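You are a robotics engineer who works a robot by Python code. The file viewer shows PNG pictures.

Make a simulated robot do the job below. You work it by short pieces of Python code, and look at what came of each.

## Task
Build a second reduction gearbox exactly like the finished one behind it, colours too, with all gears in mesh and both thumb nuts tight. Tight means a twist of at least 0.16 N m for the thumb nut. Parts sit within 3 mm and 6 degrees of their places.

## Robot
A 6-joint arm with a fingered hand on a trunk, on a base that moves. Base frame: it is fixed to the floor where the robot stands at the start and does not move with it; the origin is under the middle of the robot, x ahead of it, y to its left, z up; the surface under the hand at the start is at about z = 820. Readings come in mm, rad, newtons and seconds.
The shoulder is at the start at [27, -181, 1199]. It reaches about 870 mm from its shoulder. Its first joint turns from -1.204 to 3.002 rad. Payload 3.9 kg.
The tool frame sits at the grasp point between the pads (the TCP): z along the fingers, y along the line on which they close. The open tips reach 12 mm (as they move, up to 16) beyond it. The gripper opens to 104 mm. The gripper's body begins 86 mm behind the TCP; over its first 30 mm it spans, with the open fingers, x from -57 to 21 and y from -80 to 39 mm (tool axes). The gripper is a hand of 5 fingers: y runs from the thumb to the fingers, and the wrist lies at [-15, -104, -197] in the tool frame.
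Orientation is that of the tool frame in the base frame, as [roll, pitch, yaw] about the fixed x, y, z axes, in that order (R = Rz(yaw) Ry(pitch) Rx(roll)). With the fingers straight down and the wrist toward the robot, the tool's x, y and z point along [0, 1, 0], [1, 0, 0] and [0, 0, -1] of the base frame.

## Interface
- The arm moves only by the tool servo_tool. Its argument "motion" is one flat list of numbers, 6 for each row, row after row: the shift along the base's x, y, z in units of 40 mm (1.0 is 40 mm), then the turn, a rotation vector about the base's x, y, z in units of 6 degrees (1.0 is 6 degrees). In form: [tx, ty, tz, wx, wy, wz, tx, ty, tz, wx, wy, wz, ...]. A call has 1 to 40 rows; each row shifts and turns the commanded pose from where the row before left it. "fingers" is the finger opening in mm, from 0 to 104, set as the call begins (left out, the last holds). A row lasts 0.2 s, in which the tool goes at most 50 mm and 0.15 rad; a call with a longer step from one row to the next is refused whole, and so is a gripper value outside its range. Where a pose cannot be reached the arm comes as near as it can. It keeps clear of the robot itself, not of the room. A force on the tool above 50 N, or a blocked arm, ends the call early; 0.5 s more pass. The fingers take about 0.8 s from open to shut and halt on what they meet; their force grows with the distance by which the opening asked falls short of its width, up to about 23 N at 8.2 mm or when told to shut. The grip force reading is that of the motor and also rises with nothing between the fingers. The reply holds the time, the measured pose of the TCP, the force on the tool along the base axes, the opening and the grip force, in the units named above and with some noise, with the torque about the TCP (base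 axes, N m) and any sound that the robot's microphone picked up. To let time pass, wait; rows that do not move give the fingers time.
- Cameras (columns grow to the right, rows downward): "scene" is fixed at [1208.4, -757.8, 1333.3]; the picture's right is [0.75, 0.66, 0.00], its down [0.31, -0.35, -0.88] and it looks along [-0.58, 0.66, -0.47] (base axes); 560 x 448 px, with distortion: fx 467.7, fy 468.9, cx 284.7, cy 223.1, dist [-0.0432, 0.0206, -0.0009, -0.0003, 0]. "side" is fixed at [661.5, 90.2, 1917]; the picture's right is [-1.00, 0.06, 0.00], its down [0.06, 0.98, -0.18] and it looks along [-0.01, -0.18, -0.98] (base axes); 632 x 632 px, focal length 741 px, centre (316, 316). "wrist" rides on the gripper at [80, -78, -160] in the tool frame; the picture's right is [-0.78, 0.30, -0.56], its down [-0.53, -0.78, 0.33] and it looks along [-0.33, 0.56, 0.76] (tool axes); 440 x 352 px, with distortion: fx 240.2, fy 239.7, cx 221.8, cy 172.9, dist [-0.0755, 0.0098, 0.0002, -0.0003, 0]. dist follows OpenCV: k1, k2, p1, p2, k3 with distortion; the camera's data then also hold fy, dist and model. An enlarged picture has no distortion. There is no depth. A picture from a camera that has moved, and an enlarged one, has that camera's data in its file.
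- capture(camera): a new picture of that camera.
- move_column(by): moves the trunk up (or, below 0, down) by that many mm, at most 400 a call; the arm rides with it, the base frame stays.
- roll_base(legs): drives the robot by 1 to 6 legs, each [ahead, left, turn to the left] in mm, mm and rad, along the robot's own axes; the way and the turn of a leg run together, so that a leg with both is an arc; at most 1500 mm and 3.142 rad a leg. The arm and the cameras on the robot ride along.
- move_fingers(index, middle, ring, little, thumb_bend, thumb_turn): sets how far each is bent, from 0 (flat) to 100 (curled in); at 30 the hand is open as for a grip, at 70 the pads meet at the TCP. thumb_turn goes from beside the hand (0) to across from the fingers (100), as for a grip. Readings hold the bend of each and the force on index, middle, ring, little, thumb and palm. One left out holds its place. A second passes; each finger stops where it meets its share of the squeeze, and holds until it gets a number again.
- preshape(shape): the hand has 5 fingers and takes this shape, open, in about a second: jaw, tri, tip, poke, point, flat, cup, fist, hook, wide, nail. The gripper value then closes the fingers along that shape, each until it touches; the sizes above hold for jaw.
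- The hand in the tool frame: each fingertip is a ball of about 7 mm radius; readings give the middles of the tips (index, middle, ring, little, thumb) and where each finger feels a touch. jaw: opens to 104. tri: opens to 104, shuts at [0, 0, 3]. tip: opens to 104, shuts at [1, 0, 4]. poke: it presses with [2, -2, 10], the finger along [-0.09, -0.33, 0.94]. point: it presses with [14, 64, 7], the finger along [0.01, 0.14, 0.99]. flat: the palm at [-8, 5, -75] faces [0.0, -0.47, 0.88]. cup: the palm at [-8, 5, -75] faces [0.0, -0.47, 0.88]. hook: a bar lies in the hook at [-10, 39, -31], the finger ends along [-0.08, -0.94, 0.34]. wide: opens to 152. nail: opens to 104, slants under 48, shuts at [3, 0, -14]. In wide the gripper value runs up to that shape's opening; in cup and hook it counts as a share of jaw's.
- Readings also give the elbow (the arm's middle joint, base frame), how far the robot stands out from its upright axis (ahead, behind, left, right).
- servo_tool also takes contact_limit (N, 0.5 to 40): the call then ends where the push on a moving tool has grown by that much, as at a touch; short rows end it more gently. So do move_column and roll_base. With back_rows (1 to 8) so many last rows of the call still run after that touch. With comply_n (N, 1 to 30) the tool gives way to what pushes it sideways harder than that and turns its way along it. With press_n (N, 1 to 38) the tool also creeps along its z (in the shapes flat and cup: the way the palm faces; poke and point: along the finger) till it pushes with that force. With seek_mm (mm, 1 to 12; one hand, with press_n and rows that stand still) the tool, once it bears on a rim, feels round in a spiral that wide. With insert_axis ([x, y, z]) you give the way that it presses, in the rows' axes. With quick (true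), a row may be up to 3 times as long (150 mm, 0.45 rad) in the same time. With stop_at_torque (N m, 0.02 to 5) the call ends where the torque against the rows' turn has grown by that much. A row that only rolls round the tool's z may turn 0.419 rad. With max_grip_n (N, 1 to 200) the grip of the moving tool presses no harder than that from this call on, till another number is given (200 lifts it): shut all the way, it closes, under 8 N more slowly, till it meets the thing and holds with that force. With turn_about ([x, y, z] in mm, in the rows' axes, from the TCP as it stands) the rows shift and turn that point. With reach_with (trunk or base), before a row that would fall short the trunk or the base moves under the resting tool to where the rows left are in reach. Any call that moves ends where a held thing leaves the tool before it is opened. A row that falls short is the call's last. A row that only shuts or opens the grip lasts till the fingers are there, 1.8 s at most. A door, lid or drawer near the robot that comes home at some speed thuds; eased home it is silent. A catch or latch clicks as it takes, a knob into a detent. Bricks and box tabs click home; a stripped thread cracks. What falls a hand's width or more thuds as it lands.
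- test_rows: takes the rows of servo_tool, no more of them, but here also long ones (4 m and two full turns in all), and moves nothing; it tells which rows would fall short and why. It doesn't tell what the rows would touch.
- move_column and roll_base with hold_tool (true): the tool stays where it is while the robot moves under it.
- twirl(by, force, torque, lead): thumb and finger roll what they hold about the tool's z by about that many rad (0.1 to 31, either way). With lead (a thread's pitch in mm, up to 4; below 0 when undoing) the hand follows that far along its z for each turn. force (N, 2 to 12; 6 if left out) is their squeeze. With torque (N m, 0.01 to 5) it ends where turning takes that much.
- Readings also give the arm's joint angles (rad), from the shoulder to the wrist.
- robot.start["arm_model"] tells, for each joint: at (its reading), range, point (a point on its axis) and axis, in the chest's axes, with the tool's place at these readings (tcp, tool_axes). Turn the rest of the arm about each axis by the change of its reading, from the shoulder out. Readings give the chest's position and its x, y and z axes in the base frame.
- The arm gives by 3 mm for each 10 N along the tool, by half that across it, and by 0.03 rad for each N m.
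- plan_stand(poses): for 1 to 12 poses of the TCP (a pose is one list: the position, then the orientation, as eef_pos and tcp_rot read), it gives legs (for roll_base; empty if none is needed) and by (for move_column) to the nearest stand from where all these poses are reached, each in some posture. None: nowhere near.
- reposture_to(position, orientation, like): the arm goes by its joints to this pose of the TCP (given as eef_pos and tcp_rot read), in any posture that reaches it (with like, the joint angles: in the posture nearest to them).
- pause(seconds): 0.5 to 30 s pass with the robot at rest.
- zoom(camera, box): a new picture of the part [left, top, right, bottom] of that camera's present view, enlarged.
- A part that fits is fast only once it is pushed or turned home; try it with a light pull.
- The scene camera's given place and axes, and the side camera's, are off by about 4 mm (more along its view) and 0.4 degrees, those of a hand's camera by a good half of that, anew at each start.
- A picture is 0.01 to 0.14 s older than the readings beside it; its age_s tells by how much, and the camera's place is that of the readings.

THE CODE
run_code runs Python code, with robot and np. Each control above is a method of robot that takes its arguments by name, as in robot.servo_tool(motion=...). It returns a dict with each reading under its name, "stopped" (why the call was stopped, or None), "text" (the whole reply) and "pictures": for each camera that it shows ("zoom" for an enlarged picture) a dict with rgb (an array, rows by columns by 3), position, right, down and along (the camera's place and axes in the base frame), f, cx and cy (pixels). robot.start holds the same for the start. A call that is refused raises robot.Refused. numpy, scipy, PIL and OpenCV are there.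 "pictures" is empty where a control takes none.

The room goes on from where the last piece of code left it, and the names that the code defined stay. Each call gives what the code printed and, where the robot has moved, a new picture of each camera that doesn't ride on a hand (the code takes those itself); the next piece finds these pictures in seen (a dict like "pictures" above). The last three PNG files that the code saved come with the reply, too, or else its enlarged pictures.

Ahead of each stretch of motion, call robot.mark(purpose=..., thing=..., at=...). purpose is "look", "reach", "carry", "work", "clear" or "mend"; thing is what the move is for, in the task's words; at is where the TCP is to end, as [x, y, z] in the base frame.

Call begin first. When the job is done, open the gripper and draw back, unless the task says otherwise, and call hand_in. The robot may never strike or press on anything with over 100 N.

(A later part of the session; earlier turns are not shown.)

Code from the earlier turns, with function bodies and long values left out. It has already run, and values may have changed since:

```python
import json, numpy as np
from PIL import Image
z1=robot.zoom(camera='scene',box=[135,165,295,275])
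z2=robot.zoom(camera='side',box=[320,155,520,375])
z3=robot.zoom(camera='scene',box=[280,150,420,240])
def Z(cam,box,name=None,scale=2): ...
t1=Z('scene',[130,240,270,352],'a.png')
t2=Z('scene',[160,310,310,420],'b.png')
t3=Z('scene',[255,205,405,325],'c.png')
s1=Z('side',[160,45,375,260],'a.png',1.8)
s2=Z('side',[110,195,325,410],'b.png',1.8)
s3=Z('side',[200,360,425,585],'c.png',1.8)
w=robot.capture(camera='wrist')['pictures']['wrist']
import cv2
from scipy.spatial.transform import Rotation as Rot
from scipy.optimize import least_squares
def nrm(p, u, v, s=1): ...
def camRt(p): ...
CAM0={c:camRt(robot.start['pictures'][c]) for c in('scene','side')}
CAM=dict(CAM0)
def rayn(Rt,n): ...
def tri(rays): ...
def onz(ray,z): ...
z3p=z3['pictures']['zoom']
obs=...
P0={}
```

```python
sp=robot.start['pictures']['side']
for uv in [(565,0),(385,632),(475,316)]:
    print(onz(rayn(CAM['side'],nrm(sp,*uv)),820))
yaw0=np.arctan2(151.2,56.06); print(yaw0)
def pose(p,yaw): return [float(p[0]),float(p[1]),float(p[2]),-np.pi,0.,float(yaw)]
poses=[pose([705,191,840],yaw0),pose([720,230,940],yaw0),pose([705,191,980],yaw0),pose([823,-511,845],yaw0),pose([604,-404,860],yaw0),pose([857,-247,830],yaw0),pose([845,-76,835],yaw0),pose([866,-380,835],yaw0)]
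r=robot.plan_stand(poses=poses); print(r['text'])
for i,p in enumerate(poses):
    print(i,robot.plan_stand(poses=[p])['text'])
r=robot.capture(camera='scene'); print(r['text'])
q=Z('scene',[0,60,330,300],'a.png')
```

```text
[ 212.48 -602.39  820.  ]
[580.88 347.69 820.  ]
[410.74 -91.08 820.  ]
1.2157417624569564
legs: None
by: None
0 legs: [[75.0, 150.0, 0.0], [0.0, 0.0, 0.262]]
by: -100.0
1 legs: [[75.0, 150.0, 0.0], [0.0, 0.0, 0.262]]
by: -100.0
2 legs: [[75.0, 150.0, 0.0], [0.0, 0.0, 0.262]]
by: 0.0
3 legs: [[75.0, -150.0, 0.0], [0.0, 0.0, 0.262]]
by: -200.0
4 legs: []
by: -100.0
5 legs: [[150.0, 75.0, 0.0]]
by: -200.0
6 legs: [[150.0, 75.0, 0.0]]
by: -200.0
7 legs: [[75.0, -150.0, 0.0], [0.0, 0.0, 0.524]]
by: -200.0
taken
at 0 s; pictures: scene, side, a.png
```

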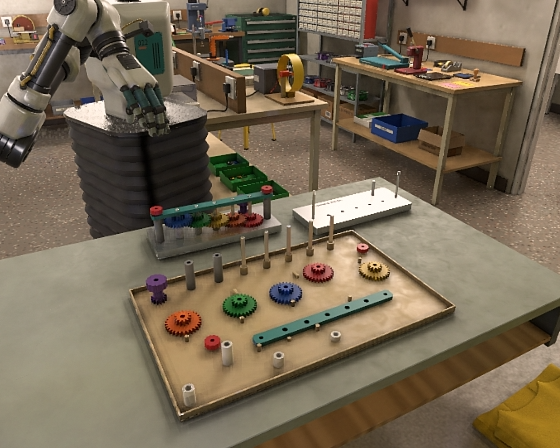

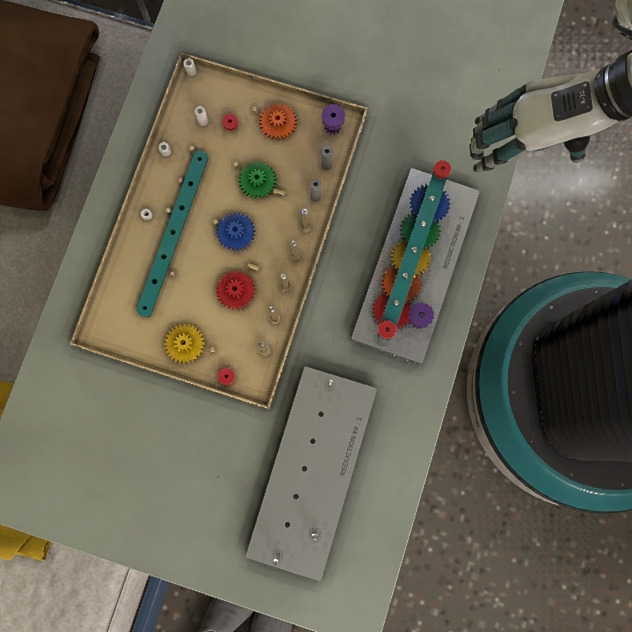

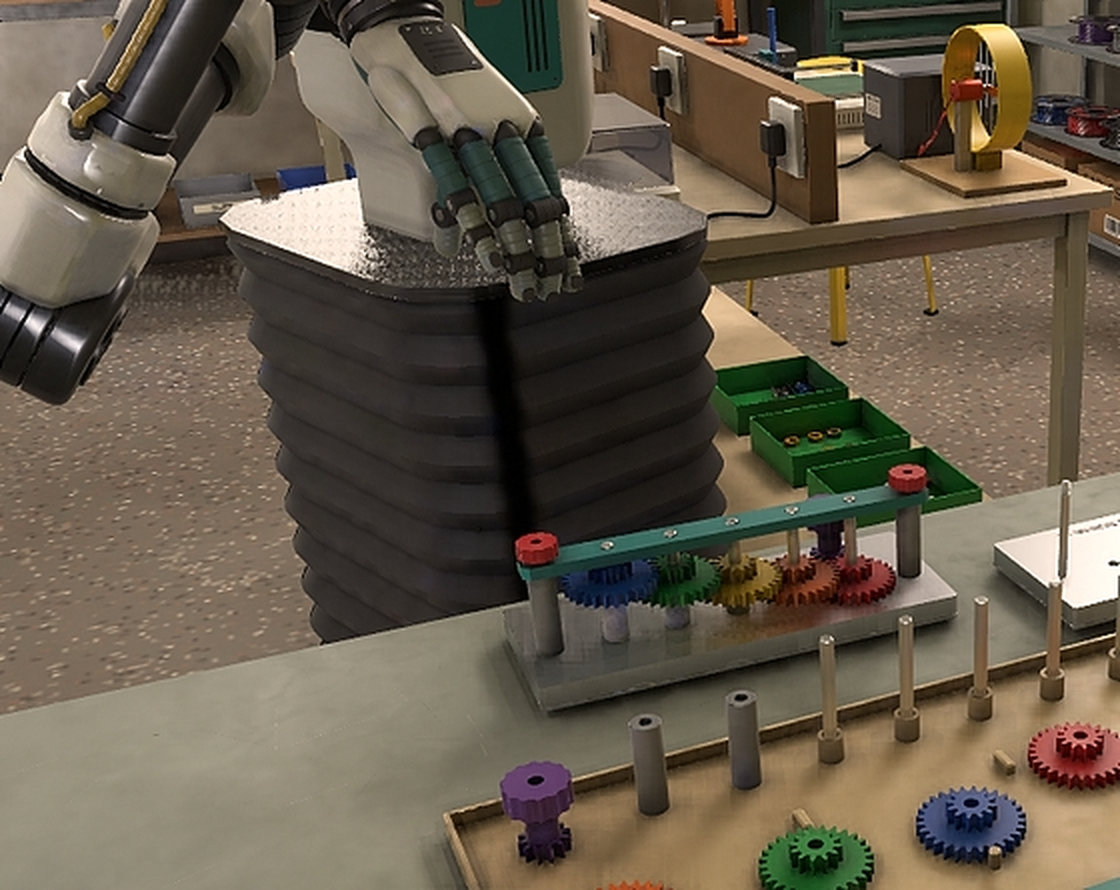

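```python
AM=robot.start['arm_model']
q0=np.array(AM['at']);QR=np.array(AM['range']);PT=np.array(AM['point']);AX=np.array(AM['axis'])
T0=np.array(AM['tcp']);R0=np.array(AM['tool_axes']).T
U_,_,V_=np.linalg.svd(R0);R0=U_@V_
JI=[0,1,3,4,5,6]
def rv(v): return cv2.Rodrigues(np.asarray(v,float))[0]
def fk(q):
    R=np.eye(3);t=np.zeros(3);pts=[];axs=[]
    for i in JI:
        a=AX[i]/np.linalg.norm(AX[i]); pts.append(R@PT[i]+t);axs.append(R@a)
        Ri=rv(a*(q[i]-q0[i])); ti=PT[i]-Ri@PT[i]
        t=R@ti+t;R=R@Ri
    return R@T0+t,R@R0,np.array(pts),np.array(axs)
def Rdown(yaw): return Rot.from_euler('xyz',[np.pi,0,yaw]).as_matrix()
def ik(p,R,q=None,it=60):
    q=(q0 if q is None else q).copy()
    for k in range(it):
        P,Rc,pts,axs=fk(q)
        e=np.r_[p-P,300*cv2.Rodrigues(R@Rc.T)[0].ravel()]
        if np.linalg.norm(e)<0.2:break
        J=np.r_[np.cross(axs,P-pts).T,300*axs.T]
        dq=J.T@np.linalg.solve(J@J.T+25*np.eye(6),e)
        dq*=min(1,0.4/np.abs(dq).max())
        q[JI]+=dq
        q[3]=max(q[3],0.05)
    return q,np.linalg.norm(e),pts
CH0=np.array(robot.start['chest position']);CR0=np.array(robot.start['chest axes']).T
def chest(x,y,h,col):
    Rz=rv([0,0,h]); return np.array([x,y,col])+Rz@np.array([-13.4,-3,1201.1]),Rz@CR0
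def chk(st,p,yaw,q=None):
    c,Rc=chest(*st)
    q,e,pts=ik(Rc.T@(np.array(p)-c),Rc.T@Rdown(yaw),q)
    m=np.minimum(q-QR[:,0],QR[:,1]-q)[JI]
    return q,e,m,Rc@pts[2]+c
nv=np.array([np.sin(yaw0),-np.cos(yaw0),0]);uv_=np.array([np.cos(yaw0),np.sin(yaw0),0])
tg={'h5lo':([705,191,845],[0]),'h5hi':([705,191,985],[0]),'st2':([720,230,925],[0]),'st1lo':([635,0,845],[0]),'st1hi':([635,0,985],[0]),'pin':([667,205,880],[0]),
'sp3':([823,-511,845],[-.4]),'sp3hi':([823,-511,920],[-.4]),'sp2':([866,-380,838],[-.2]),'purple':([604,-404,862],[0]),'br':([857,-247,830],[0]),'yel':([845,-76,835],[0]),'sh5':([727,-58,960],[0])}
res=[]
for th in [35,50,65,80]:
  for uu in [-50,0,50,100]:
    for col in [0,-60,-120]:
        xy=105*nv+uu*uv_; st=(xy[0],xy[1],np.radians(th)+yaw0-np.pi/2,col)
        worst=9;ez=1e9;wk=None;em=0
        for k,(p,ys) in tg.items():
            q,e,m,el=chk(st,p,yaw0+ys[0])
            em=max(em,e)
            if m.min()<worst: worst=m.min();wk=(k,int(m.argmin()))
            ez=min(ez,el[2])
        print(th,uu,col,'err %.0f'%em,'margin %.2f'%worst,wk,'elbow z %.0f'%ez)
```

```text
35 -50 0 err 64 margin -1.09 ('st1hi', 3) elbow z 927
35 -50 -60 err 60 margin -1.13 ('st1hi', 3) elbow z 883
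35 -50 -120 err 62 margin -1.15 ('st1hi', 3) elbow z 845
35 0 0 err 64 margin -1.18 ('pin', 3) elbow z 906
35 0 -60 err 99 margin -1.19 ('pin', 3) elbow z 861
35 0 -120 err 104 margin -1.18 ('pin', 3) elbow z 823
35 50 0 err 172 margin -1.21 ('pin', 3) elbow z 889
35 50 -60 err 192 margin -1.24 ('pin', 3) elbow z 843
35 50 -120 err 162 margin -1.26 ('pin', 3) elbow z 804
35 100 0 err 220 margin -1.20 ('pin', 3) elbow z 881
35 100 -60 err 253 margin -1.25 ('pin', 3) elbow z 834
35 100 -120 err 178 margin -1.29 ('pin', 3) elbow z 796
50 -50 0 err 323 margin -1.05 ('pin', 3) elbow z 901
50 -50 -60 err 297 margin -1.06 ('pin', 3) elbow z 856
50 -50 -120 err 253 margin -1.06 ('pin', 3) elbow z 818
50 0 0 err 431 margin -1.06 ('pin', 3) elbow z 893
50 0 -60 err 402 margin -1.09 ('pin', 3) elbow z 848
50 0 -120 err 335 margin -1.11 ('pin', 3) elbow z 811
50 50 0 err 494 margin -1.05 ('pin', 3) elbow z 900
50 50 -60 err 480 margin -1.09 ('pin', 3) elbow z 857
50 50 -120 err 406 margin -1.13 ('pin', 3) elbow z 821
50 100 0 err 559 margin -1.00 ('pin', 3) elbow z 919
50 100 -60 err 542 margin -1.06 ('pin', 3) elbow z 875
50 100 -120 err 465 margin -1.12 ('pin', 3) elbow z 838
65 -50 0 err 594 margin -0.89 ('pin', 3) elbow z 925
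65 -50 -60 err 513 margin -0.92 ('pin', 3) elbow z 885
65 -50 -120 err 411 margin -0.95 ('pin', 3) elbow z 849
65 0 0 err 650 margin -0.86 ('pin', 3) elbow z 943
65 0 -60 err 565 margin -0.89 ('pin', 3) elbow z 904
65 0 -120 err 457 margin -0.94 ('pin', 3) elbow z 867
65 50 0 err 682 margin -0.79 ('pin', 3) elbow z 922
65 50 -60 err 600 margin -0.82 ('pin', 3) elbow z 882
65 50 -120 err 495 margin -0.89 ('pin', 3) elbow z 847
65 100 0 err 743 margin -0.68 ('purple', 2) elbow z 910
65 100 -60 err 700 margin -0.70 ('pin', 3) elbow z 870
65 100 -120 err 580 margin -0.76 ('pin', 3) elbow z 837
80 -50 0 err 830 margin -0.91 ('purple', 2) elbow z 961
80 -50 -60 err 748 margin -0.93 ('purple', 2) elbow z 921
80 -50 -120 err 625 margin -0.85 ('purple', 2) elbow z 886
80 0 0 err 877 margin -1.42 ('purple', 0) elbow z 879
80 0 -60 err 794 margin -1.45 ('purple', 0) elbow z 911
80 0 -120 err 671 margin -1.30 ('purple', 0) elbow z 832
80 50 0 err 908 margin -1.23 ('purple', 0) elbow z 954
80 50 -60 err 828 margin -1.26 ('purple', 0) elbow z 917
80 50 -120 err 705 margin -1.47 ('purple', 0) elbow z 841
80 100 0 err 925 margin -1.39 ('purple', 0) elbow z 979
80 100 -60 err 797 margin -1.44 ('purple', 0) elbow z 944
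80 100 -120 err 721 margin -1.99 ('purple', 2) elbow z 908
at 0 s; pictures: none, as the robot has not moved
```

```python
def ikl(p,R,q,it=80):
    q=q.copy()
    for k in range(it):
        P,Rc,pts,axs=fk(q)
        e=np.r_[p-P,300*cv2.Rodrigues(R@Rc.T)[0].ravel()]
        if np.linalg.norm(e)<0.2:break
        J=np.r_[np.cross(axs,P-pts).T,300*axs.T]
        dq=J.T@np.linalg.solve(J@J.T+25*np.eye(6),e)
        dq*=min(1,0.3/np.abs(dq).max())
        q[JI]+=dq
        q=np.clip(q,QR[:,0]-0.3,QR[:,1]+0.3); q[3]=max(q[3],0.05)
    return q,np.linalg.norm(e),pts
qF=np.array([0.6,0.3,0,1.3,0.3,-1.2,0.3])
def chk(st,p,yaw,q=None):
    c,Rc=chest(*st)
    q,e,pts=ikl(Rc.T@(np.array(p)-c),Rc.T@Rdown(yaw),qF if q is None else q)
    m=np.minimum(q-QR[:,0],QR[:,1]-q)[JI]
    return q,e,m,Rc@pts[2]+c
import time;t=time.time()
for th in [20,30,40,50]:
  for uu in [0,50,100,150,200]:
    for col in [0,-100]:
        xy=110*nv+uu*uv_; st=(xy[0],xy[1],np.radians(th)+yaw0-np.pi/2,col)
        worst=9;ez=1e9;wk=None;bad=[]
        for k,(p,ys) in tg.items():
            q,e,m,el=chk(st,p,yaw0+ys[0])
            if e>1: bad.append((k,int(e)));continue
            if m.min()<worst: worst=m.min();wk=(k,int(m.argmin()))
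            ez=min(ez,el[2])
        print(th,uu,col,'margin %.2f'%worst,wk,'elbow z %.0f'%ez,bad)
print(time.time()-t)
```

```text
20 0 0 margin -0.16 ('sh5', 1) elbow z 910 [('h5lo', 243), ('h5hi', 97), ('st2', 220), ('st1lo', 62), ('st1hi', 125), ('pin', 136), ('sp3', 42), ('sp3hi', 25), ('sp2', 41), ('br', 12), ('yel', 26)]
20 0 -100 margin -0.16 ('sh5', 1) elbow z 842 [('h5lo', 94), ('h5hi', 99), ('st2', 136), ('st1lo', 117), ('st1hi', 108), ('pin', 187), ('sp3', 19), ('sp3hi', 16), ('sp2', 19), ('yel', 45)]
20 50 0 margin -0.10 ('sh5', 1) elbow z 937 [('h5lo', 60), ('h5hi', 126), ('st2', 84), ('st1lo', 41), ('st1hi', 100), ('pin', 165), ('sp3', 46), ('sp3hi', 29), ('sp2', 35)]
20 50 -100 margin -0.10 ('sh5', 1) elbow z 876 [('h5lo', 116), ('h5hi', 117), ('st2', 107), ('st1lo', 93), ('st1hi', 81), ('pin', 218), ('sp3', 25), ('sp3hi', 20), ('sp2', 12)]
20 100 0 margin -0.03 ('sh5', 1) elbow z 984 [('h5lo', 72), ('h5hi', 138), ('st2', 110), ('st1lo', 7), ('st1hi', 60), ('pin', 182), ('sp3', 55), ('sp3hi', 38), ('sp2', 32)]
20 100 -100 margin -0.02 ('sh5', 1) elbow z 935 [('h5lo', 129), ('h5hi', 127), ('st2', 130), ('st1lo', 54), ('st1hi', 39), ('pin', 237), ('sp3', 32), ('sp3hi', 29), ('sp2', 11)]
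20 150 0 margin -0.22 ('st1lo', 1) elbow z 941 [('h5lo', 74), ('h5hi', 139), ('st2', 121), ('st1hi', 4), ('pin', 188), ('sp3', 68), ('sp3hi', 52), ('sp2', 33)]
20 150 -100 margin -0.30 ('st1lo', 1) elbow z 875 [('h5lo', 130), ('h5hi', 125), ('st2', 139), ('pin', 245), ('sp3', 48), ('sp3hi', 44), ('sp2', 14), ('purple', 43)]
20 200 0 margin -0.16 ('st1hi', 1) elbow z 916 [('h5lo', 65), ('h5hi', 128), ('st2', 120), ('pin', 182), ('sp3', 86), ('sp3hi', 72), ('sp2', 39), ('purple', 15)]
20 200 -100 margin -0.16 ('st1lo', 1) elbow z 849 [('h5lo', 120), ('h5hi', 111), ('st2', 137), ('pin', 240), ('sp3', 65), ('sp3hi', 65), ('sp2', 20), ('purple', 88)]
30 0 0 margin -0.24 ('st1lo', 1) elbow z 959 [('h5hi', 4), ('st2', 110), ('st1hi', 12), ('pin', 38), ('sp3', 10), ('sp2', 12)]
30 0 -100 margin -0.30 ('h5hi', 1) elbow z 946 [('st2', 26), ('st1lo', 6), ('pin', 73), ('purple', 20)]
30 50 0 margin -0.29 ('st2', 1) elbow z 943 [('h5hi', 20), ('pin', 59), ('sp3', 16), ('purple', 48)]
30 50 -100 margin -0.27 ('st1lo', 1) elbow z 877 [('h5lo', 13), ('h5hi', 14), ('st2', 9), ('pin', 95), ('purple', 107)]
30 100 0 margin -0.27 ('h5lo', 1) elbow z 925 [('h5hi', 28), ('st2', 8), ('pin', 72), ('sp3', 29), ('sp3hi', 5), ('purple', 180)]
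30 100 -100 margin -0.19 ('st1lo', 1) elbow z 858 [('h5lo', 21), ('h5hi', 20), ('st2', 23), ('pin', 109), ('purple', 183)]
30 150 0 margin -0.27 ('h5lo', 1) elbow z 905 [('h5hi', 27), ('st2', 15), ('pin', 76), ('sp3', 48), ('sp3hi', 25), ('purple', 280)]
30 150 -100 margin -0.10 ('st1hi', 4) elbow z 835 [('h5lo', 20), ('h5hi', 16), ('st2', 28), ('pin', 114), ('sp3', 20), ('sp3hi', 20), ('purple', 224)]
30 200 0 margin -0.25 ('h5lo', 1) elbow z 884 [('h5hi', 15), ('st2', 13), ('pin', 70), ('sp3', 74), ('sp3hi', 53), ('sp2', 12), ('purple', 336)]
30 200 -100 margin -0.24 ('st1hi', 4) elbow z 811 [('h5lo', 9), ('h5hi', 1), ('st2', 25), ('pin', 107), ('sp3', 47), ('sp3hi', 49), ('purple', 254)]
40 0 0 margin -0.23 ('pin', 1) elbow z 928 [('purple', 219)]
40 0 -100 margin -0.26 ('pin', 1) elbow z 861 [('purple', 202)]
40 50 0 margin -0.25 ('pin', 1) elbow z 911 [('purple', 389)]
40 50 -100 margin -0.29 ('pin', 1) elbow z 842 [('purple', 189)]
40 100 0 margin -0.26 ('pin', 1) elbow z 893 [('purple', 473)]
40 100 -100 margin -0.18 ('st2', 1) elbow z 822 [('pin', 1), ('purple', 261)]
40 150 0 margin -0.26 ('pin', 1) elbow z 877 [('sp3', 30), ('purple', 524)]
40 150 -100 margin -0.28 ('st1hi', 4) elbow z 801 [('pin', 3), ('purple', 276)]
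40 200 0 margin -0.24 ('pin', 1) elbow z 868 [('sp3', 67), ('sp3hi', 39), ('purple', 468)]
40 200 -100 margin -0.29 ('pin', 1) elbow z 785 [('st1hi', 53), ('sp3', 29), ('sp3hi', 31), ('purple', 470)]
50 0 0 margin -0.09 ('pin', 1) elbow z 900 [('purple', 499)]
50 0 -100 margin -0.11 ('pin', 1) elbow z 830 [('purple', 318)]
50 50 0 margin -0.09 ('pin', 1) elbow z 884 [('purple', 576)]
50 50 -100 margin -0.21 ('st1hi', 4) elbow z 811 [('purple', 411)]
50 100 0 margin -0.14 ('sp3', 0) elbow z 872 [('purple', 625)]
50 100 -100 margin -0.23 ('sh5', 4) elbow z 794 [('st1hi', 16), ('sp3hi', 9), ('purple', 491)]
50 150 0 margin -0.23 ('st1hi', 4) elbow z 870 [('purple', 663)]
50 150 -100 margin -0.22 ('sh5', 4) elbow z 785 [('st1hi', 77), ('sp3hi', 3), ('purple', 461)]
50 200 0 margin -0.18 ('st1hi', 4) elbow z 899 [('sp3', 58), ('sp3hi', 19), ('purple', 625), ('sh5', 63)]
50 200 -100 margin -0.11 ('h5hi', 4) elbow z 831 [('st1hi', 157), ('sp2', 19), ('purple', 650), ('br', 75), ('sh5', 53)]
10.032992124557495
at 0 s; pictures: none, as the robot has not moved
```

```python
D=np.radians
tg={'h5lo':([705,191,845],[45]),'h5hi':([705,191,960],[45]),'st2':([720,230,925],[45,60]),'st1lo':([635,0,880],[45,30]),'h1':([649,40,870],[45]),'pin':([667,205,880],[45,60,75]),'h3':([677,115,900],[0]),
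'sp3':([823,-511,845],[-30,-15,0]),'sp2':([866,-380,838],[-15,0]),'purple':([604,-404,862],[-60,-40,-20,0,20]),'pil1':([618,-342,870],[-40,-20,0,20]),'br':([857,-247,830],[0]),'yel':([845,-76,835],[20]),'sh1':([657,-245,890],[0,30])}
t=time.time()
for th in [30,35,40,45]:
  for uu in [-50,0,50]:
    for col in [0,-60]:
        xy=110*nv+uu*uv_; st=(xy[0],xy[1],np.radians(th)+yaw0-np.pi/2,col)
        ez=1e9;bad=[]
        for k,(p,ys) in tg.items():
            best=(-9,None)
            for y in ys:
                q,e,m,el=chk(st,p,yaw0+D(y))
                s=m.min() if e<1 else -1-e/1000
                if s>best[0]: best=(s,y,int(m.argmin()),el[2])
            if best[0]<0.08: bad.append((k,round(best[0],2),best[1],best[2]))
            if best[0]>-1: ez=min(ez,best[3])
        print(th,uu,col,'elbow z %.0f'%ez,[(a,float(b),c,d) for a,b,c,d in bad])
print(time.time()-t)
```

```text
30 -50 0 elbow z 909 [('h5lo', -0.19, 45, 1), ('h5hi', -0.25, 45, 1), ('st2', -1.03, 60, 1), ('st1lo', -0.18, 45, 1), ('h1', -0.21, 45, 1), ('pin', -0.22, 75, 1), ('h3', -0.29, 0, 1), ('sp3', -1.0, 0, 2), ('sp2', -1.02, 0, 2), ('yel', -1.01, 20, 1)]
30 -50 -60 elbow z 870 [('h5lo', -0.23, 45, 1), ('h5hi', -0.25, 45, 1), ('st2', -1.02, 60, 1), ('st1lo', -0.21, 45, 1), ('h1', -0.24, 45, 1), ('pin', -0.24, 75, 1), ('h3', -1.01, 0, 1)]
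30 0 0 elbow z 909 [('h5lo', -0.21, 45, 1), ('h5hi', -0.26, 45, 1), ('st2', -0.2, 60, 1), ('st1lo', -0.11, 45, 1), ('h1', -0.17, 45, 1), ('pin', -0.22, 75, 1), ('h3', -1.0, 0, 1), ('sp3', -1.01, 0, 2), ('sp2', -1.01, 0, 2)]
30 0 -60 elbow z 868 [('h5lo', -0.24, 45, 1), ('h5hi', -0.27, 45, 1), ('st2', -0.21, 60, 1), ('st1lo', -0.14, 45, 1), ('h1', -0.2, 45, 1), ('pin', -0.25, 75, 1), ('h3', -1.02, 0, 1)]
30 50 0 elbow z 925 [('h5lo', -0.21, 45, 1), ('h5hi', -0.26, 45, 1), ('st2', -0.2, 60, 1), ('st1lo', -0.02, 45, 1), ('h1', -0.1, 45, 1), ('pin', -0.22, 75, 1), ('h3', -1.01, 0, 1), ('sp3', -1.01, -15, 2)]
30 50 -60 elbow z 887 [('h5lo', -0.24, 45, 1), ('h5hi', -0.27, 45, 1), ('st2', -0.21, 60, 1), ('st1lo', -0.05, 45, 1), ('h1', -0.13, 45, 1), ('pin', -0.24, 75, 1), ('h3', -1.03, 0, 1)]
35 -50 0 elbow z 906 [('h5lo', -0.14, 45, 1), ('h5hi', -0.18, 45, 1), ('st2', -1.01, 60, 1), ('st1lo', -0.08, 45, 1), ('h1', -0.12, 45, 1), ('pin', -0.15, 75, 1), ('h3', -0.23, 0, 1)]
35 -50 -60 elbow z 866 [('h5lo', -0.17, 45, 1), ('h5hi', -0.19, 45, 1), ('st2', -0.13, 60, 1), ('st1lo', -0.11, 45, 1), ('h1', -0.15, 45, 1), ('pin', -0.17, 75, 1), ('h3', -0.25, 0, 1)]
35 0 0 elbow z 922 [('h5lo', -0.14, 45, 1), ('h5hi', -0.19, 45, 1), ('st2', -0.13, 60, 1), ('st1lo', -0.01, 45, 1), ('h1', -0.07, 45, 1), ('pin', -0.15, 75, 1), ('h3', -0.24, 0, 1)]
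35 0 -60 elbow z 883 [('h5lo', -0.17, 45, 1), ('h5hi', -0.19, 45, 1), ('st2', -0.14, 60, 1), ('st1lo', -0.03, 45, 1), ('h1', -0.1, 45, 1), ('pin', -0.17, 75, 1), ('h3', -0.26, 0, 1), ('purple', 0.03, -40, 4)]
35 50 0 elbow z 909 [('h5lo', -0.14, 45, 1), ('h5hi', -0.18, 45, 1), ('st2', -0.13, 60, 1), ('h1', 0.01, 45, 1), ('pin', -0.14, 75, 1), ('h3', -0.23, 0, 1)]
35 50 -60 elbow z 869 [('h5lo', -0.17, 45, 1), ('h5hi', -0.19, 45, 1), ('st2', -0.14, 60, 1), ('st1lo', 0.08, 45, 1), ('h1', -0.02, 45, 1), ('pin', -0.16, 75, 1), ('h3', -0.26, 0, 1), ('purple', -0.08, -60, 4), ('pil1', -0.04, -40, 4)]
40 -50 0 elbow z 917 [('h5lo', -0.08, 45, 1), ('h5hi', -0.11, 45, 1), ('st2', -0.06, 60, 1), ('st1lo', 0.02, 45, 1), ('h1', -0.03, 45, 1), ('pin', -0.08, 75, 1), ('h3', -0.16, 0, 1)]
40 -50 -60 elbow z 877 [('h5lo', -0.1, 45, 1), ('h5hi', -0.12, 45, 1), ('st2', -0.07, 60, 1), ('st1lo', -0.0, 45, 1), ('h1', -0.05, 45, 1), ('pin', -0.1, 75, 1), ('h3', -0.18, 0, 1), ('purple', -0.05, -40, 4)]
40 0 0 elbow z 913 [('h5lo', -0.07, 45, 1), ('h5hi', -0.11, 45, 1), ('st2', -0.06, 60, 1), ('h1', 0.03, 45, 1), ('pin', -0.07, 75, 1), ('h3', -0.16, 0, 1)]
40 0 -60 elbow z 874 [('h5lo', -0.1, 45, 1), ('h5hi', -0.12, 45, 1), ('st2', -0.07, 60, 1), ('h1', 0.01, 45, 1), ('pin', -0.09, 75, 1), ('h3', -0.18, 0, 1), ('purple', -0.15, -60, 4), ('pil1', -0.11, -40, 4)]
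40 50 0 elbow z 894 [('h5lo', -0.06, 45, 1), ('h5hi', -0.1, 45, 1), ('st2', -0.05, 60, 1), ('pin', -0.05, 75, 1), ('h3', -0.15, 0, 1), ('purple', -1.01, -60, 4)]
40 50 -60 elbow z 853 [('h5lo', -0.08, 45, 1), ('h5hi', -0.1, 45, 1), ('st2', -0.06, 60, 1), ('pin', -0.07, 75, 1), ('h3', -0.17, 0, 1), ('purple', -1.06, -60, 4), ('pil1', -1.03, -40, 4)]
45 -50 0 elbow z 917 [('h5lo', -0.0, 45, 1), ('h5hi', -0.04, 45, 1), ('st2', 0.01, 60, 1), ('h1', 0.07, 45, 1), ('pin', -0.0, 75, 1), ('h3', -0.08, 0, 1)]
45 -50 -60 elbow z 878 [('h5lo', -0.03, 45, 1), ('h5hi', -0.04, 45, 1), ('st2', 0.0, 60, 1), ('h1', 0.05, 45, 1), ('pin', -0.02, 75, 1), ('h3', -0.1, 0, 1), ('purple', -0.22, -60, 4)]
45 0 0 elbow z 899 [('h5lo', 0.01, 45, 1), ('h5hi', -0.03, 45, 1), ('st2', 0.02, 60, 1), ('pin', 0.01, 75, 1), ('h3', -0.08, 0, 1), ('purple', -1.02, -60, 4)]
45 0 -60 elbow z 858 [('h5lo', -0.02, 45, 1), ('h5hi', -0.03, 45, 1), ('st2', 0.01, 60, 1), ('pin', -0.0, 75, 1), ('h3', -0.09, 0, 1), ('purple', -1.07, -60, 4), ('pil1', -1.03, -40, 4)]
45 50 0 elbow z 883 [('h5lo', 0.03, 45, 1), ('h5hi', -0.01, 45, 1), ('st2', 0.04, 60, 1), ('pin', 0.05, 75, 1), ('h3', -0.06, 0, 1), ('purple', -1.1, -60, 4), ('pil1', -1.08, -40, 2), ('sh1', -1.04, 0, 2)]
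45 50 -60 elbow z 846 [('h5lo', 0.01, 45, 1), ('h5hi', -0.01, 45, 1), ('st2', 0.03, 60, 1), ('pin', 0.03, 75, 1), ('h3', -0.07, 0, 1), ('purple', -1.14, -60, 4), ('pil1', -1.14, -40, 4), ('sh1', -1.08, 0, 2)]
8.6408109664917
at 0 s; pictures: none, as the robot has not moved
```

```python
tg['sh5']=([727,-58,950],[20,45]);tg['purplehi']=([604,-404,930],[-60,-40,-20,0,20]);tg['purple']=([604,-404,862],[-80,-60,-40,-20,0,20])
t=time.time()
for th in [48,52,56]:
  for uu in [-125,-100,-75,-50]:
    for col in [30,0,-30]:
        xy=112*nv+uu*uv_; st=(xy[0],xy[1],np.radians(th)+yaw0-np.pi/2,col)
        ez=1e9;bad=[]
        for k,(p,ys) in tg.items():
            best=(-9,None)
            for y in ys:
                q,e,m,el=chk(st,p,yaw0+D(y))
                s=m.min() if e<1 else -1-e/1000
                if s>best[0]: best=(s,y,int(m.argmin()),el[2])
            if best[0]<0.06: bad.append((k,round(best[0],2),best[1],best[2]))
            if best[0]>-1: ez=min(ez,best[3])
        print(th,uu,col,'elbow z %.0f'%ez,[(a,float(b),c,d) for a,b,c,d in bad])
print(time.time()-t)
q=Z('wrist',[0,100,250,352],'a.png')
q=Z('scene',[260,290,560,448],'b.png')
```

```text
48 -125 30 elbow z 937 [('h5lo', -1.02, 45, 2), ('h5hi', 0.01, 45, 1), ('st2', -1.04, 60, 1), ('pin', 0.04, 75, 1), ('h3', -0.03, 0, 1), ('yel', -1.01, 20, 2)]
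48 -125 0 elbow z 915 [('h5lo', -1.01, 45, 2), ('h5hi', 0.01, 45, 1), ('st2', -1.04, 60, 1), ('pin', 0.03, 75, 1), ('h3', -0.04, 0, 1), ('purplehi', -0.17, -40, 4)]
48 -125 -30 elbow z 894 [('h5lo', -1.0, 45, 1), ('h5hi', 0.0, 45, 1), ('st2', -1.03, 60, 2), ('h1', 0.05, 45, 1), ('pin', 0.02, 75, 1), ('h3', -0.05, 0, 1), ('purplehi', -0.25, -40, 4)]
48 -100 30 elbow z 950 [('h5lo', 0.05, 45, 1), ('h5hi', 0.01, 45, 1), ('st2', -1.02, 60, 2), ('pin', 0.04, 75, 1), ('h3', -0.03, 0, 1), ('purplehi', -0.01, -40, 4)]
48 -100 0 elbow z 929 [('h5lo', 0.03, 45, 1), ('h5hi', 0.0, 45, 1), ('st2', -1.01, 60, 2), ('pin', 0.03, 75, 1), ('h3', -0.04, 0, 1), ('purple', 0.05, -40, 4), ('purplehi', 0.01, -40, 4)]
48 -100 -30 elbow z 908 [('h5lo', 0.02, 45, 1), ('h5hi', 0.0, 45, 1), ('st2', -1.0, 60, 2), ('pin', 0.02, 75, 1), ('h3', -0.05, 0, 1), ('purple', -0.0, -40, 4), ('purplehi', -1.01, -40, 4)]
48 -75 30 elbow z 941 [('h5lo', 0.05, 45, 1), ('h5hi', 0.01, 45, 1), ('st2', 0.06, 60, 1), ('pin', 0.04, 75, 1), ('h3', -0.03, 0, 1), ('purplehi', -0.21, -60, 4)]
48 -75 0 elbow z 919 [('h5lo', 0.03, 45, 1), ('h5hi', 0.0, 45, 1), ('st2', 0.05, 60, 1), ('pin', 0.03, 75, 1), ('h3', -0.04, 0, 1), ('purplehi', -0.25, -60, 4)]
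48 -75 -30 elbow z 898 [('h5lo', 0.02, 45, 1), ('h5hi', 0.0, 45, 1), ('st2', 0.05, 60, 1), ('pin', 0.03, 75, 1), ('h3', -0.05, 0, 1), ('purple', -0.19, -60, 4), ('purplehi', -0.25, -60, 4)]
48 -50 30 elbow z 931 [('h5lo', 0.05, 45, 1), ('h5hi', 0.01, 45, 1), ('st2', 0.06, 60, 1), ('pin', 0.05, 75, 1), ('h3', -0.03, 0, 1), ('purple', 0.01, -60, 4), ('purplehi', -1.01, -60, 4)]
48 -50 0 elbow z 909 [('h5lo', 0.04, 45, 1), ('h5hi', 0.01, 45, 1), ('st2', 0.05, 60, 1), ('pin', 0.04, 75, 1), ('h3', -0.04, 0, 1), ('purple', -0.01, -60, 4), ('pil1', -0.01, -40, 4), ('purplehi', -1.04, -60, 4)]
48 -50 -30 elbow z 888 [('h5lo', 0.03, 45, 1), ('h5hi', 0.0, 45, 1), ('st2', 0.05, 60, 1), ('pin', 0.03, 75, 1), ('h3', -0.05, 0, 1), ('purple', -1.01, -80, 4), ('pil1', -0.09, -40, 4), ('purplehi', -1.04, -60, 4)]
52 -125 30 elbow z 950 [('h5lo', -1.01, 45, 2), ('st2', -1.02, 60, 1), ('h3', 0.03, 0, 1)]
52 -125 0 elbow z 928 [('st2', -1.02, 60, 1), ('h3', 0.02, 0, 1), ('purple', 0.05, -40, 4), ('purplehi', -1.02, -60, 4)]
52 -125 -30 elbow z 907 [('st2', -1.01, 60, 1), ('h3', 0.01, 0, 1), ('pil1', 0.04, -20, 4), ('purplehi', -1.04, -40, 4)]
52 -100 30 elbow z 940 [('h3', 0.03, 0, 1), ('purplehi', -0.14, -60, 4)]
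52 -100 0 elbow z 917 [('h3', 0.02, 0, 1), ('purple', -0.13, -60, 4), ('purplehi', -1.01, -60, 4)]
52 -100 -30 elbow z 897 [('h3', 0.01, 0, 1), ('purple', -0.15, -60, 4), ('purplehi', -1.03, -60, 4)]
52 -75 30 elbow z 930 [('h3', 0.03, 0, 1), ('purple', 0.04, -60, 4), ('purplehi', -1.04, -60, 4)]
52 -75 0 elbow z 908 [('h3', 0.02, 0, 1), ('purple', -0.24, -80, 4), ('pil1', -0.03, -40, 4), ('purplehi', -1.06, -60, 4)]
52 -75 -30 elbow z 887 [('h3', 0.02, 0, 1), ('purple', -0.24, -80, 4), ('pil1', -0.09, -40, 4), ('purplehi', -1.07, -60, 4)]
52 -50 30 elbow z 922 [('h3', 0.04, 0, 1), ('purple', -0.07, -80, 4), ('purplehi', -1.08, -60, 4)]
52 -50 0 elbow z 899 [('h3', 0.03, 0, 1), ('purple', -1.0, -80, 4), ('pil1', -1.0, -40, 4), ('purplehi', -1.09, -60, 4)]
52 -50 -30 elbow z 878 [('h3', 0.02, 0, 1), ('purple', -1.03, -80, 4), ('pil1', -1.03, -40, 4), ('purplehi', -1.1, -60, 4)]
56 -125 30 elbow z 939 [('st2', -1.01, 60, 1), ('purple', -0.07, -60, 4), ('purplehi', -1.02, -60, 4)]
56 -125 0 elbow z 917 [('st2', -1.0, 60, 2), ('purple', -0.08, -60, 4), ('purplehi', -1.04, -60, 4)]
56 -125 -30 elbow z 897 [('purple', -1.01, -60, 4), ('pil1', -0.17, -40, 4), ('purplehi', -1.06, -60, 4)]
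56 -100 30 elbow z 930 [('pil1', 0.02, -40, 4), ('purplehi', -1.07, -60, 4)]
56 -100 0 elbow z 907 [('purple', -0.13, -80, 4), ('pil1', -0.03, -40, 4), ('purplehi', -1.08, -60, 4)]
56 -100 -30 elbow z 887 [('purple', -1.01, -80, 4), ('pil1', 0.02, -40, 4), ('purplehi', -1.08, -60, 4)]
56 -75 30 elbow z 922 [('purplehi', -1.1, -60, 4)]
56 -75 0 elbow z 899 [('purple', -1.03, -80, 4), ('pil1', -1.03, -40, 4), ('purplehi', -1.1, -60, 4)]
56 -75 -30 elbow z 877 [('purple', -1.05, -80, 4), ('pil1', -1.06, -40, 4), ('purplehi', -1.11, -60, 4)]
56 -50 30 elbow z 915 [('purple', -1.04, -80, 4), ('pil1', -1.04, -40, 4), ('purplehi', -1.11, -60, 4)]
56 -50 0 elbow z 891 [('purple', -1.06, -80, 4), ('pil1', -1.08, -40, 4), ('sh1', -1.03, 0, 2), ('purplehi', -1.14, -60, 4)]
56 -50 -30 elbow z 874 [('purple', -1.08, -80, 4), ('pil1', -1.09, -20, 2), ('sh1', -1.04, 0, 4), ('purplehi', -1.13, -60, 4)]
21.825889587402344
at 0 s; pictures: a.png, b.png
```

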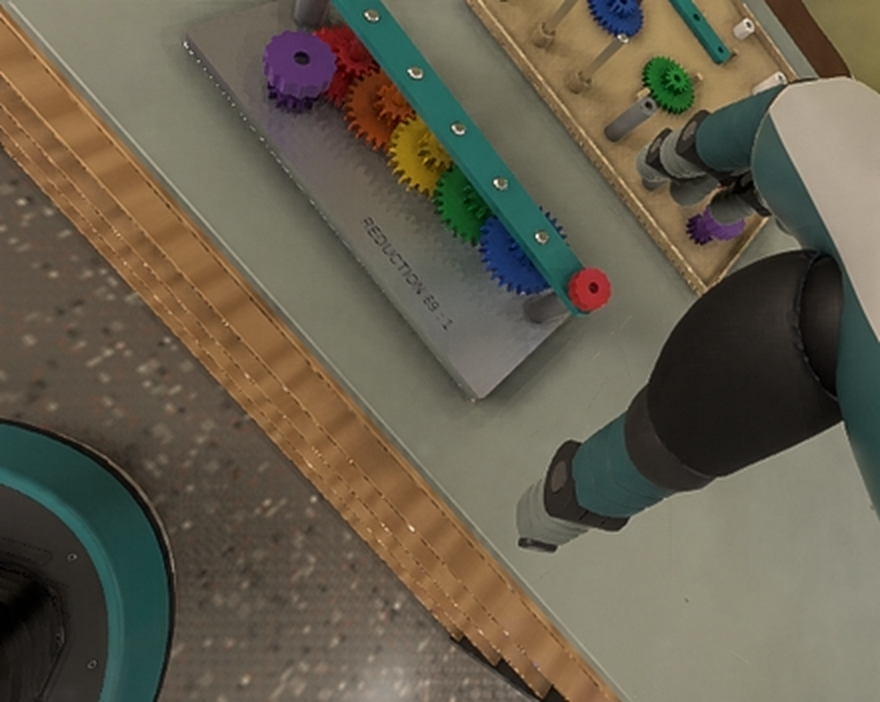

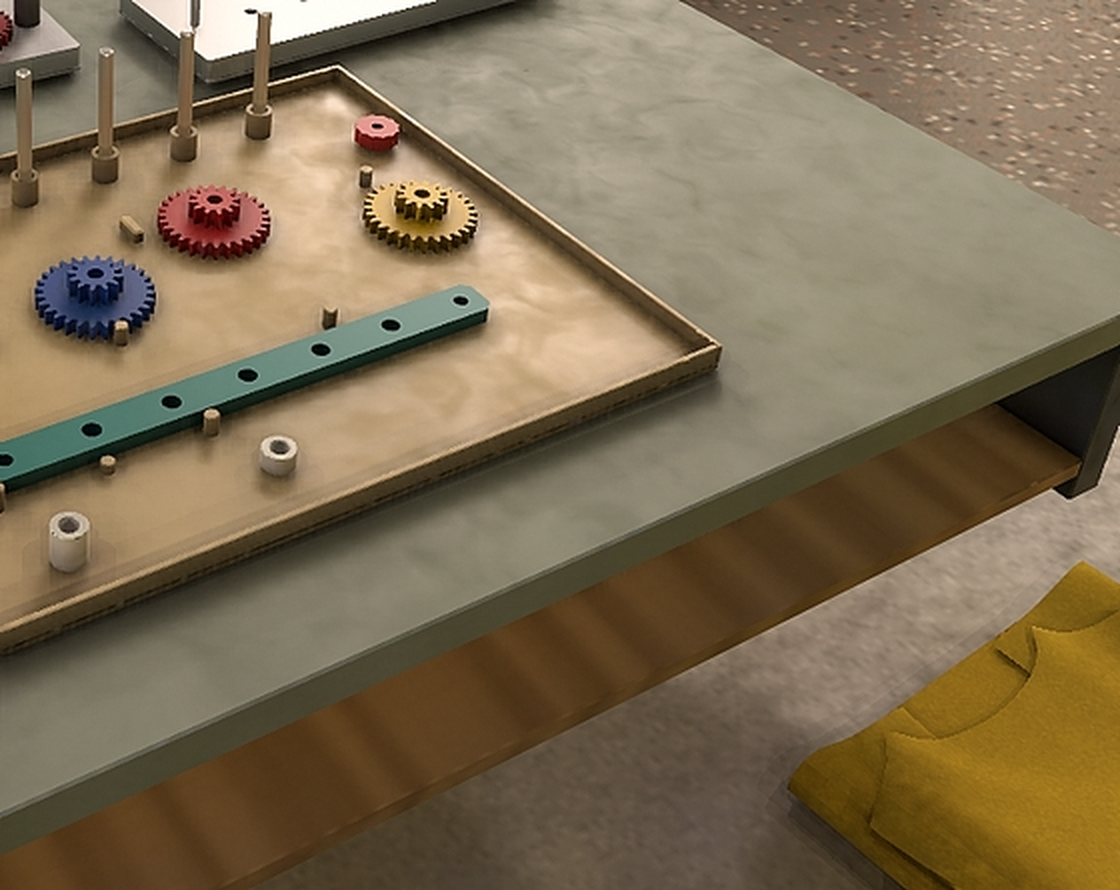

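```python
from scipy.ndimage import map_coordinates, gaussian_filter
SZ={'scene':(560,448),'side':(632,632),'wrist':(440,352)}
INTR={c:robot.start['pictures'][c] for c in SZ}
def projn(Rt,X):
    Y=(np.atleast_2d(X)-Rt[1])@Rt[0].T
    return Y[:,:2]/Y[:,2:3]
def rawpix(cam,n):
    I=INTR[cam];x,y=n
    if 'dist' in I:
        k1,k2,p1,p2,k3=I['dist'];r2=x*x+y*y;s=1+k1*r2+k2*r2*r2
        x,y=x*s+2*p1*x*y+p2*(r2+2*x*x),y*s+p1*(r2+2*y*y)+2*p2*x*y
    return np.array([I['f']*x+I['cx'],I.get('fy',I['f'])*y+I['cy']])
def zoomat(cam,X,Rt,mag=6):
    c=rawpix(cam,projn(Rt,X)[0]);W,H=SZ[cam];w,h=W/mag,H/mag
    l=min(max(c[0]-w/2,0),W-w);t=min(max(c[1]-h/2,0),H-h)
    p=robot.zoom(camera=cam,box=[int(round(l)),int(round(t)),int(round(l+w)),int(round(t+h))])['pictures']['zoom']
    p['cam']=cam
    return p
def pix(p,Rt,X):
    n=projn(Rt,X); return n*p['f']+np.array([p['cx'],p['cy']])
def fitcirc(p,Rt,X,r,span=1.5,angs=None,sign=0,fixr=False,it=3,ax=None):
    # circle of radius r about X, level; returns centre (same plane), radius, rms
    img=gaussian_filter(p['rgb'].astype(float),(0.8,0.8,0))
    X=np.array(X,float)
    a=np.radians(np.arange(0,360,5)) if angs is None else np.radians(angs)
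    e1,e2=(np.array([1.,0,0]),np.array([0,1.,0])) if ax is None else ax
    dirs=np.cos(a)[:,None]*e1+np.sin(a)[:,None]*e2
    for k in range(it):
        rr=np.linspace(max(r-span,0.3),r+span,61)
        pts=X+dirs[:,None,:]*rr[None,:,None]
        uv=pix(p,Rt,pts.reshape(-1,3))
        prof=np.stack([map_coordinates(img[...,c],[uv[:,1],uv[:,0]],order=1,mode='nearest') for c in range(3)],-1).reshape(len(a),len(rr),3)
        g=np.gradient(prof,axis=1)
        G=np.linalg.norm(g,axis=2) if sign==0 else sign*g.sum(2)
        G=gaussian_filter(G,(0,1.0))
        j=G.argmax(1);w=G.max(1);w=np.sqrt(np.clip(w/np.median(w),0.01,1))
        E=np.c_[np.cos(a)*rr[j],np.sin(a)*rr[j]]
        f=lambda v:w*(np.linalg.norm(E-v[:2],axis=1)-(r if fixr else v[2]))
        s=least_squares(f,[0,0,r],loss='cauchy',f_scale=0.12)
        X=X+s.x[0]*e1+s.x[1]*e2
        if not fixr:r=s.x[2]
        span=max(span*0.6,0.6)
    return X,r,float(np.median(np.abs(s.fun)))
def tile(p,Rt,X,circs=(),half=40,out=200,label=''):
    c=pix(p,Rt,X)[0];s=out/(2*half)
    M=np.array([[s,0,out/2-s*c[0]],[0,s,out/2-s*c[1]]])
    im=cv2.warpAffine(np.ascontiguousarray(p['rgb']),M,(out,out),flags=cv2.INTER_CUBIC)
    for (Y,r) in circs:
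        a=np.radians(np.arange(0,360,15));uv=pix(p,Rt,np.array(Y)+r*np.c_[np.cos(a),np.sin(a),0*a])@M[:,:2].T+M[:,2]
        for u in uv: cv2.circle(im,(int(u[0]*16),int(u[1]*16)),12,(255,0,255),-1,cv2.LINE_AA,4)
    cv2.putText(im,label,(2,12),cv2.FONT_HERSHEY_SIMPLEX,0.45,(0,255,255),1,cv2.LINE_AA)
    return im
def sheet(ims,n,name):
    while len(ims)%n: ims=ims+[np.zeros_like(ims[0])]
    Image.fromarray(np.vstack([np.hstack(ims[i:i+n]) for i in range(0,len(ims),n)])).save(name)
RAD={k:4.2 for k in obs}
for k in ['pil1','pil2','nut1','nut2','br0','br6']:RAD[k]=3.3
for k in ['sh2','sh3','sh4','sh5','pin']:RAD[k]=3.0
for k in ['st1','st2']:RAD[k]=2.2
OB={}  # (landmark,view)->normalized coords
for ci,cam in enumerate(['scene','side']):
    ims=[]
    for k in obs:
        Xi=onz(rayn(CAM[cam],nrm(*obs[k][ci])),P0[k][2])
        p=zoomat(cam,Xi,CAM[cam])
        X,r,e=fitcirc(p,CAM[cam],Xi,RAD[k],span=1.0)
        OB[k,cam]=projn(CAM[cam],X)[0]
        ims.append(tile(p,CAM[cam],X,[(X,r)],half=26,out=150,label='%s %.2f %.2f'%(k,r,e)))
    sheet(ims,8,cam+'.png')
```

```text
at 0 s; pictures: scene.png, side.png
```

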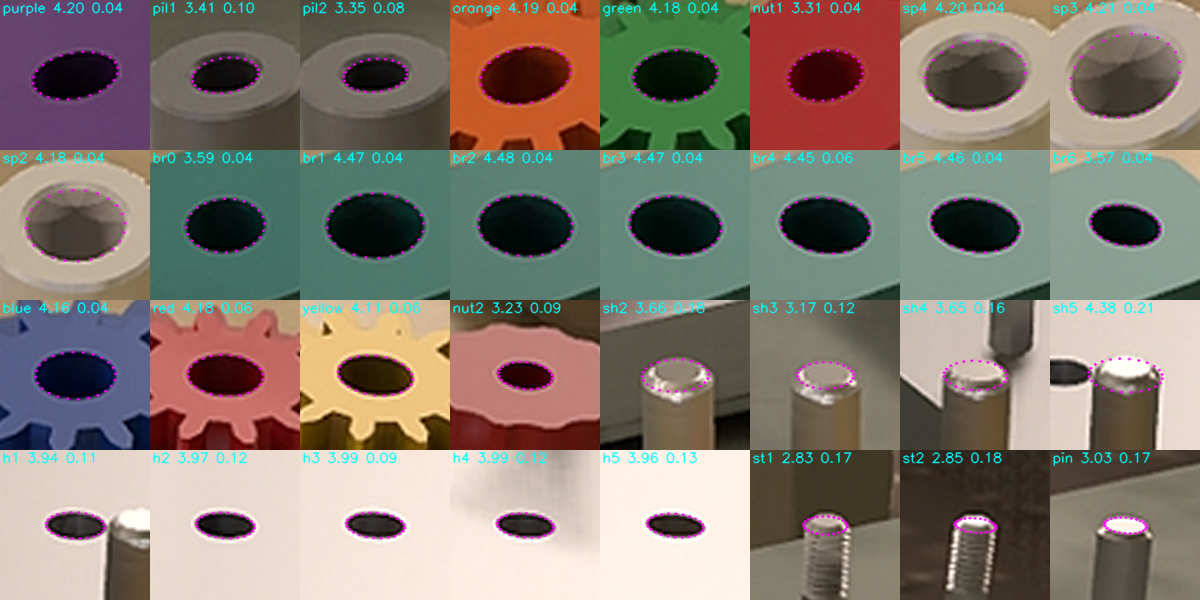

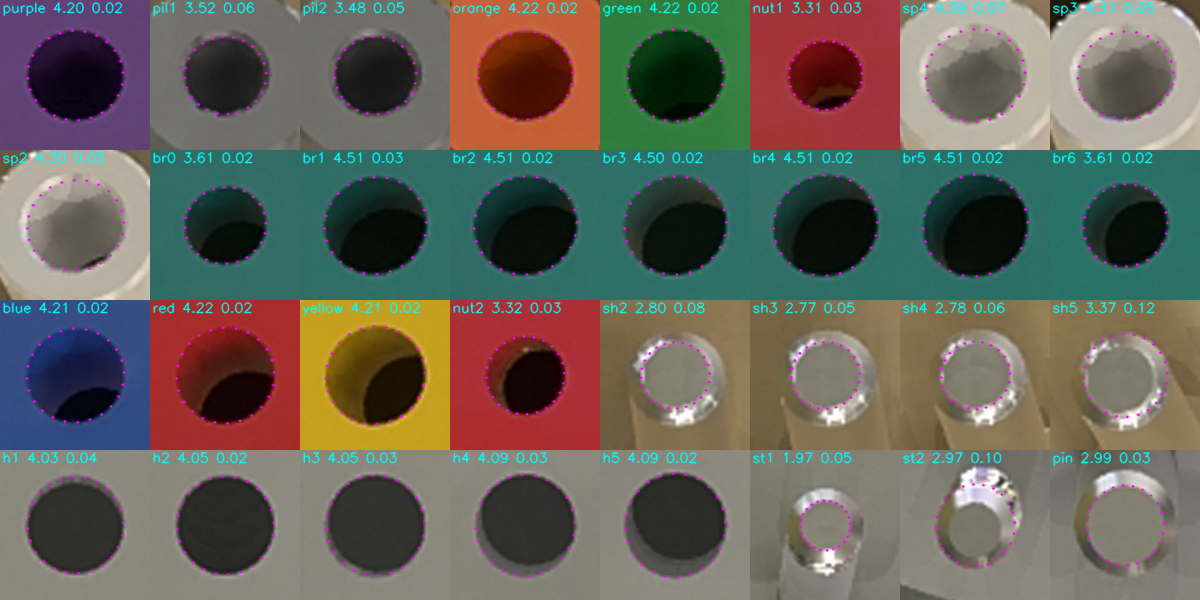

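```python
for i in range(4):
    r=robot.capture(camera='wrist');p=r['pictures']['wrist'];print(list(r.keys()),p['position'],np.round(p['along'],4).tolist(),np.round(p['right'],4).tolist())
W0=camRt(p)
# model's landmarks
z1p=z1['pictures']['zoom'];z2p=z2['pictures']['zoom']
mo={'mn1':((z1p,75,182,1),(z2p,381,38,1)),'mn2':((z1p,461,109,1),(z2p,221,501,1)),
'ms1':((z1p,149,186,1),(z2p,351,122,1)),'ms3':((z1p,278,160,1),(z2p,300,271,1)),'ms5':((z1p,401,137,1),(z2p,248,424,1))}
for k,(a,b) in mo.items():
    X,e=tri([rayn(CAM['scene'],nrm(*a)),rayn(CAM['side'],nrm(*b))]); P0[k]=X;print(k,X,e);obs[k]=(a,b)
RAD.update(mn1=3.3,mn2=3.3,ms1=4.5,ms3=4.5,ms5=4.5)
ims=[]
for ci,cam in enumerate(['scene','side']):
    for k in ['mn1','mn2']:
        Xi=onz(rayn(CAM[cam],nrm(*obs[k][ci])),P0[k][2])
        p=zoomat(cam,Xi,CAM[cam]);X,r,e=fitcirc(p,CAM[cam],Xi,RAD[k],span=1.0)
        OB[k,cam]=projn(CAM[cam],X)[0]
        ims.append(tile(p,CAM[cam],X,[(X,r)],half=26,out=200,label='%s %.2f %.2f'%(k,r,e)))
wz={}
for k in ['mn1','mn2','h1','h2','nut2','yellow','red','blue','green','br6','br5','br3','br0','sp2','st1','sh5']:
    p=zoomat('wrist',P0[k],W0);wz[k]=p
    ims.append(tile(p,W0,P0[k],[(P0[k],RAD[k])],half=50,out=200,label=k))
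sheet(ims,5,'a.png')
```

```text
['stopped', 'text', 'taken', 'pictures'] [ 307.6 -152.5 1225.4] [0.5549, -0.333, -0.7623] [0.296, -0.7774, 0.5551]
['stopped', 'text', 'taken', 'pictures'] [ 307.6 -152.5 1225.4] [0.5549, -0.333, -0.7623] [0.296, -0.7774, 0.5551]
['stopped', 'text', 'taken', 'pictures'] [ 307.6 -152.5 1225.4] [0.5549, -0.333, -0.7623] [0.296, -0.7774, 0.5551]
['stopped', 'text', 'taken', 'pictures'] [ 307.6 -152.5 1225.4] [0.5549, -0.333, -0.7623] [0.296, -0.7774, 0.5551]
mn1 [ 456.66 -291.71  915.07] [np.float64(0.7514379761967622), np.float64(0.7514379761967199)]
mn2 [552.79 -65.87 913.95] [np.float64(2.2051309889166038), np.float64(2.2051309889165815)]
ms1 [ 473.23 -253.13  903.49] [np.float64(0.7586906249792293), np.float64(0.7586906249791002)]
ms3 [ 504.48 -178.91  903.48] [np.float64(1.5504852278270145), np.float64(1.5504852278270915)]
ms5 [ 535.96 -104.25  902.63] [np.float64(1.671538303578506), np.float64(1.6715383035785727)]
at 0 s; pictures: a.png
```

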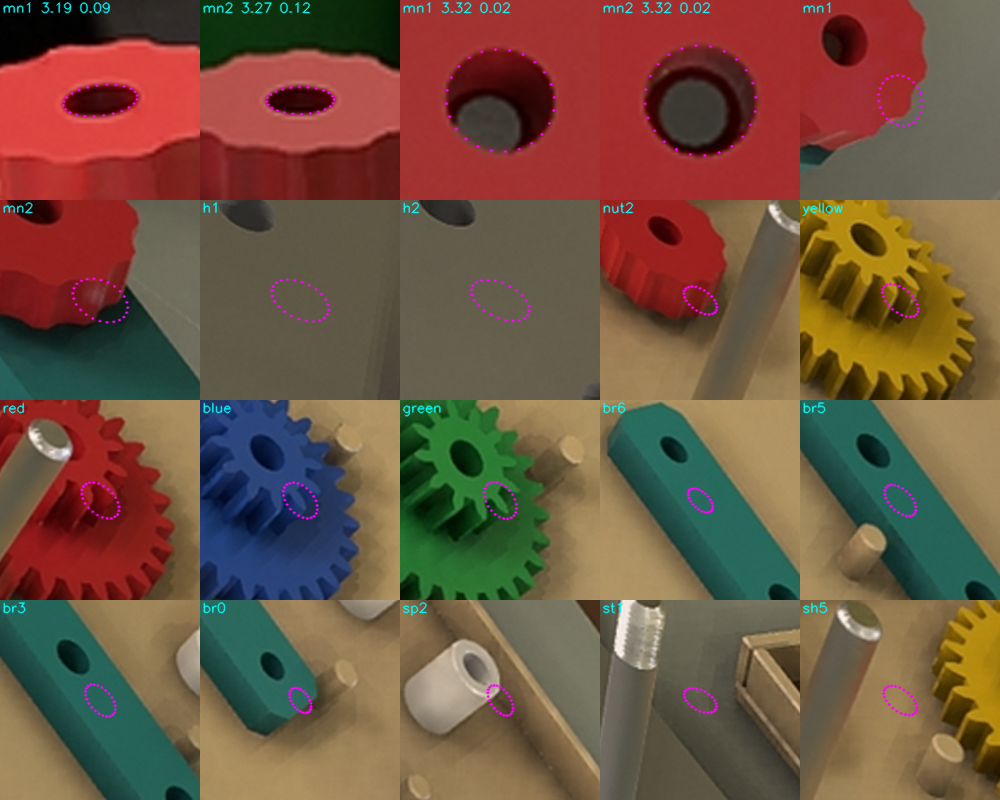

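```python
def toolpose(r): return Rot.from_euler('xyz',r['tcp_rot']).as_matrix(),np.array(r['eef_pos'],float)
VIEW={'w0':dict(Rt=W0,stand=0)}
ini={'mn1':(40,40),'mn2':(40,10),'h1':(47,15),'h2':(47,12),'nut2':(65,30),'yellow':(68,40),'blue':(66,53),'green':(66,58),'br6':(74,49),'br5':(73,50),'br3':(73,57),'br0':(72,66)}
RAD.update({k:4.5 for k in['br1','br2','br3','br4','br5']});RAD.update(br0=3.6,br6=3.6,h1=4.05,h2=4.05,h3=4.05,h4=4.05,h5=4.05)
ims=[]
for k,(a,b) in ini.items():
    p=wz[k];c=pix(p,W0,P0[k])[0]+np.array([a-100,b-100])/2
    Xi=onz(rayn(W0,nrm(p,*c)),P0[k][2])
    X,r,e=fitcirc(p,W0,Xi,RAD[k],span=1.0)
    OB[k,'w0']=projn(W0,X)[0]
    ims.append(tile(p,W0,X,[(X,r)],half=26,out=150,label='%s %.2f %.2f'%(k,r,e)))
sheet(ims,6,'a.png')
for k in ['sh2','sh3','sh4','sh5','st1','st2','pin']:
    OB.pop((k,'scene'),None);OB.pop((k,'side'),None)
def pert(Rt,d):
    # d: shift along the camera's axes (mm), turn about them (mrad)
    return rv(d[3:]/1000).T@Rt[0],Rt[1]+Rt[0].T@d[:3]
print(W0[0]@Rdown(np.pi/2), Rdown(np.pi/2).T@(W0[1]-robot.start['eef_pos']))
# hand features: finger tips
Rt_,Pt_=toolpose(robot.start)
for cam,nm in(('scene','b.png'),('side','c.png')):
    p=zoomat(cam,Pt_,CAM[cam],mag=4.5);im=p['rgb'].copy()
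    for f in robot.start['fingertips']:
        u=pix(p,CAM[cam],Pt_+Rt_@f)[0];dist=np.linalg.norm(Pt_+Rt_@f-CAM[cam][1]);cv2.circle(im,(int(u[0]),int(u[1])),int(7*p['f']/dist),(255,0,255),1)
    Image.fromarray(im).resize((im.shape[1]*2,im.shape[0]*2),Image.LANCZOS).save(nm)
```

```text
[[-0.78  0.3  -0.56]
 [-0.53 -0.78  0.33]
 [-0.33  0.55  0.76]] [  81.6  -77.8 -160.3]
at 0 s; pictures: a.png, b.png, c.png
```

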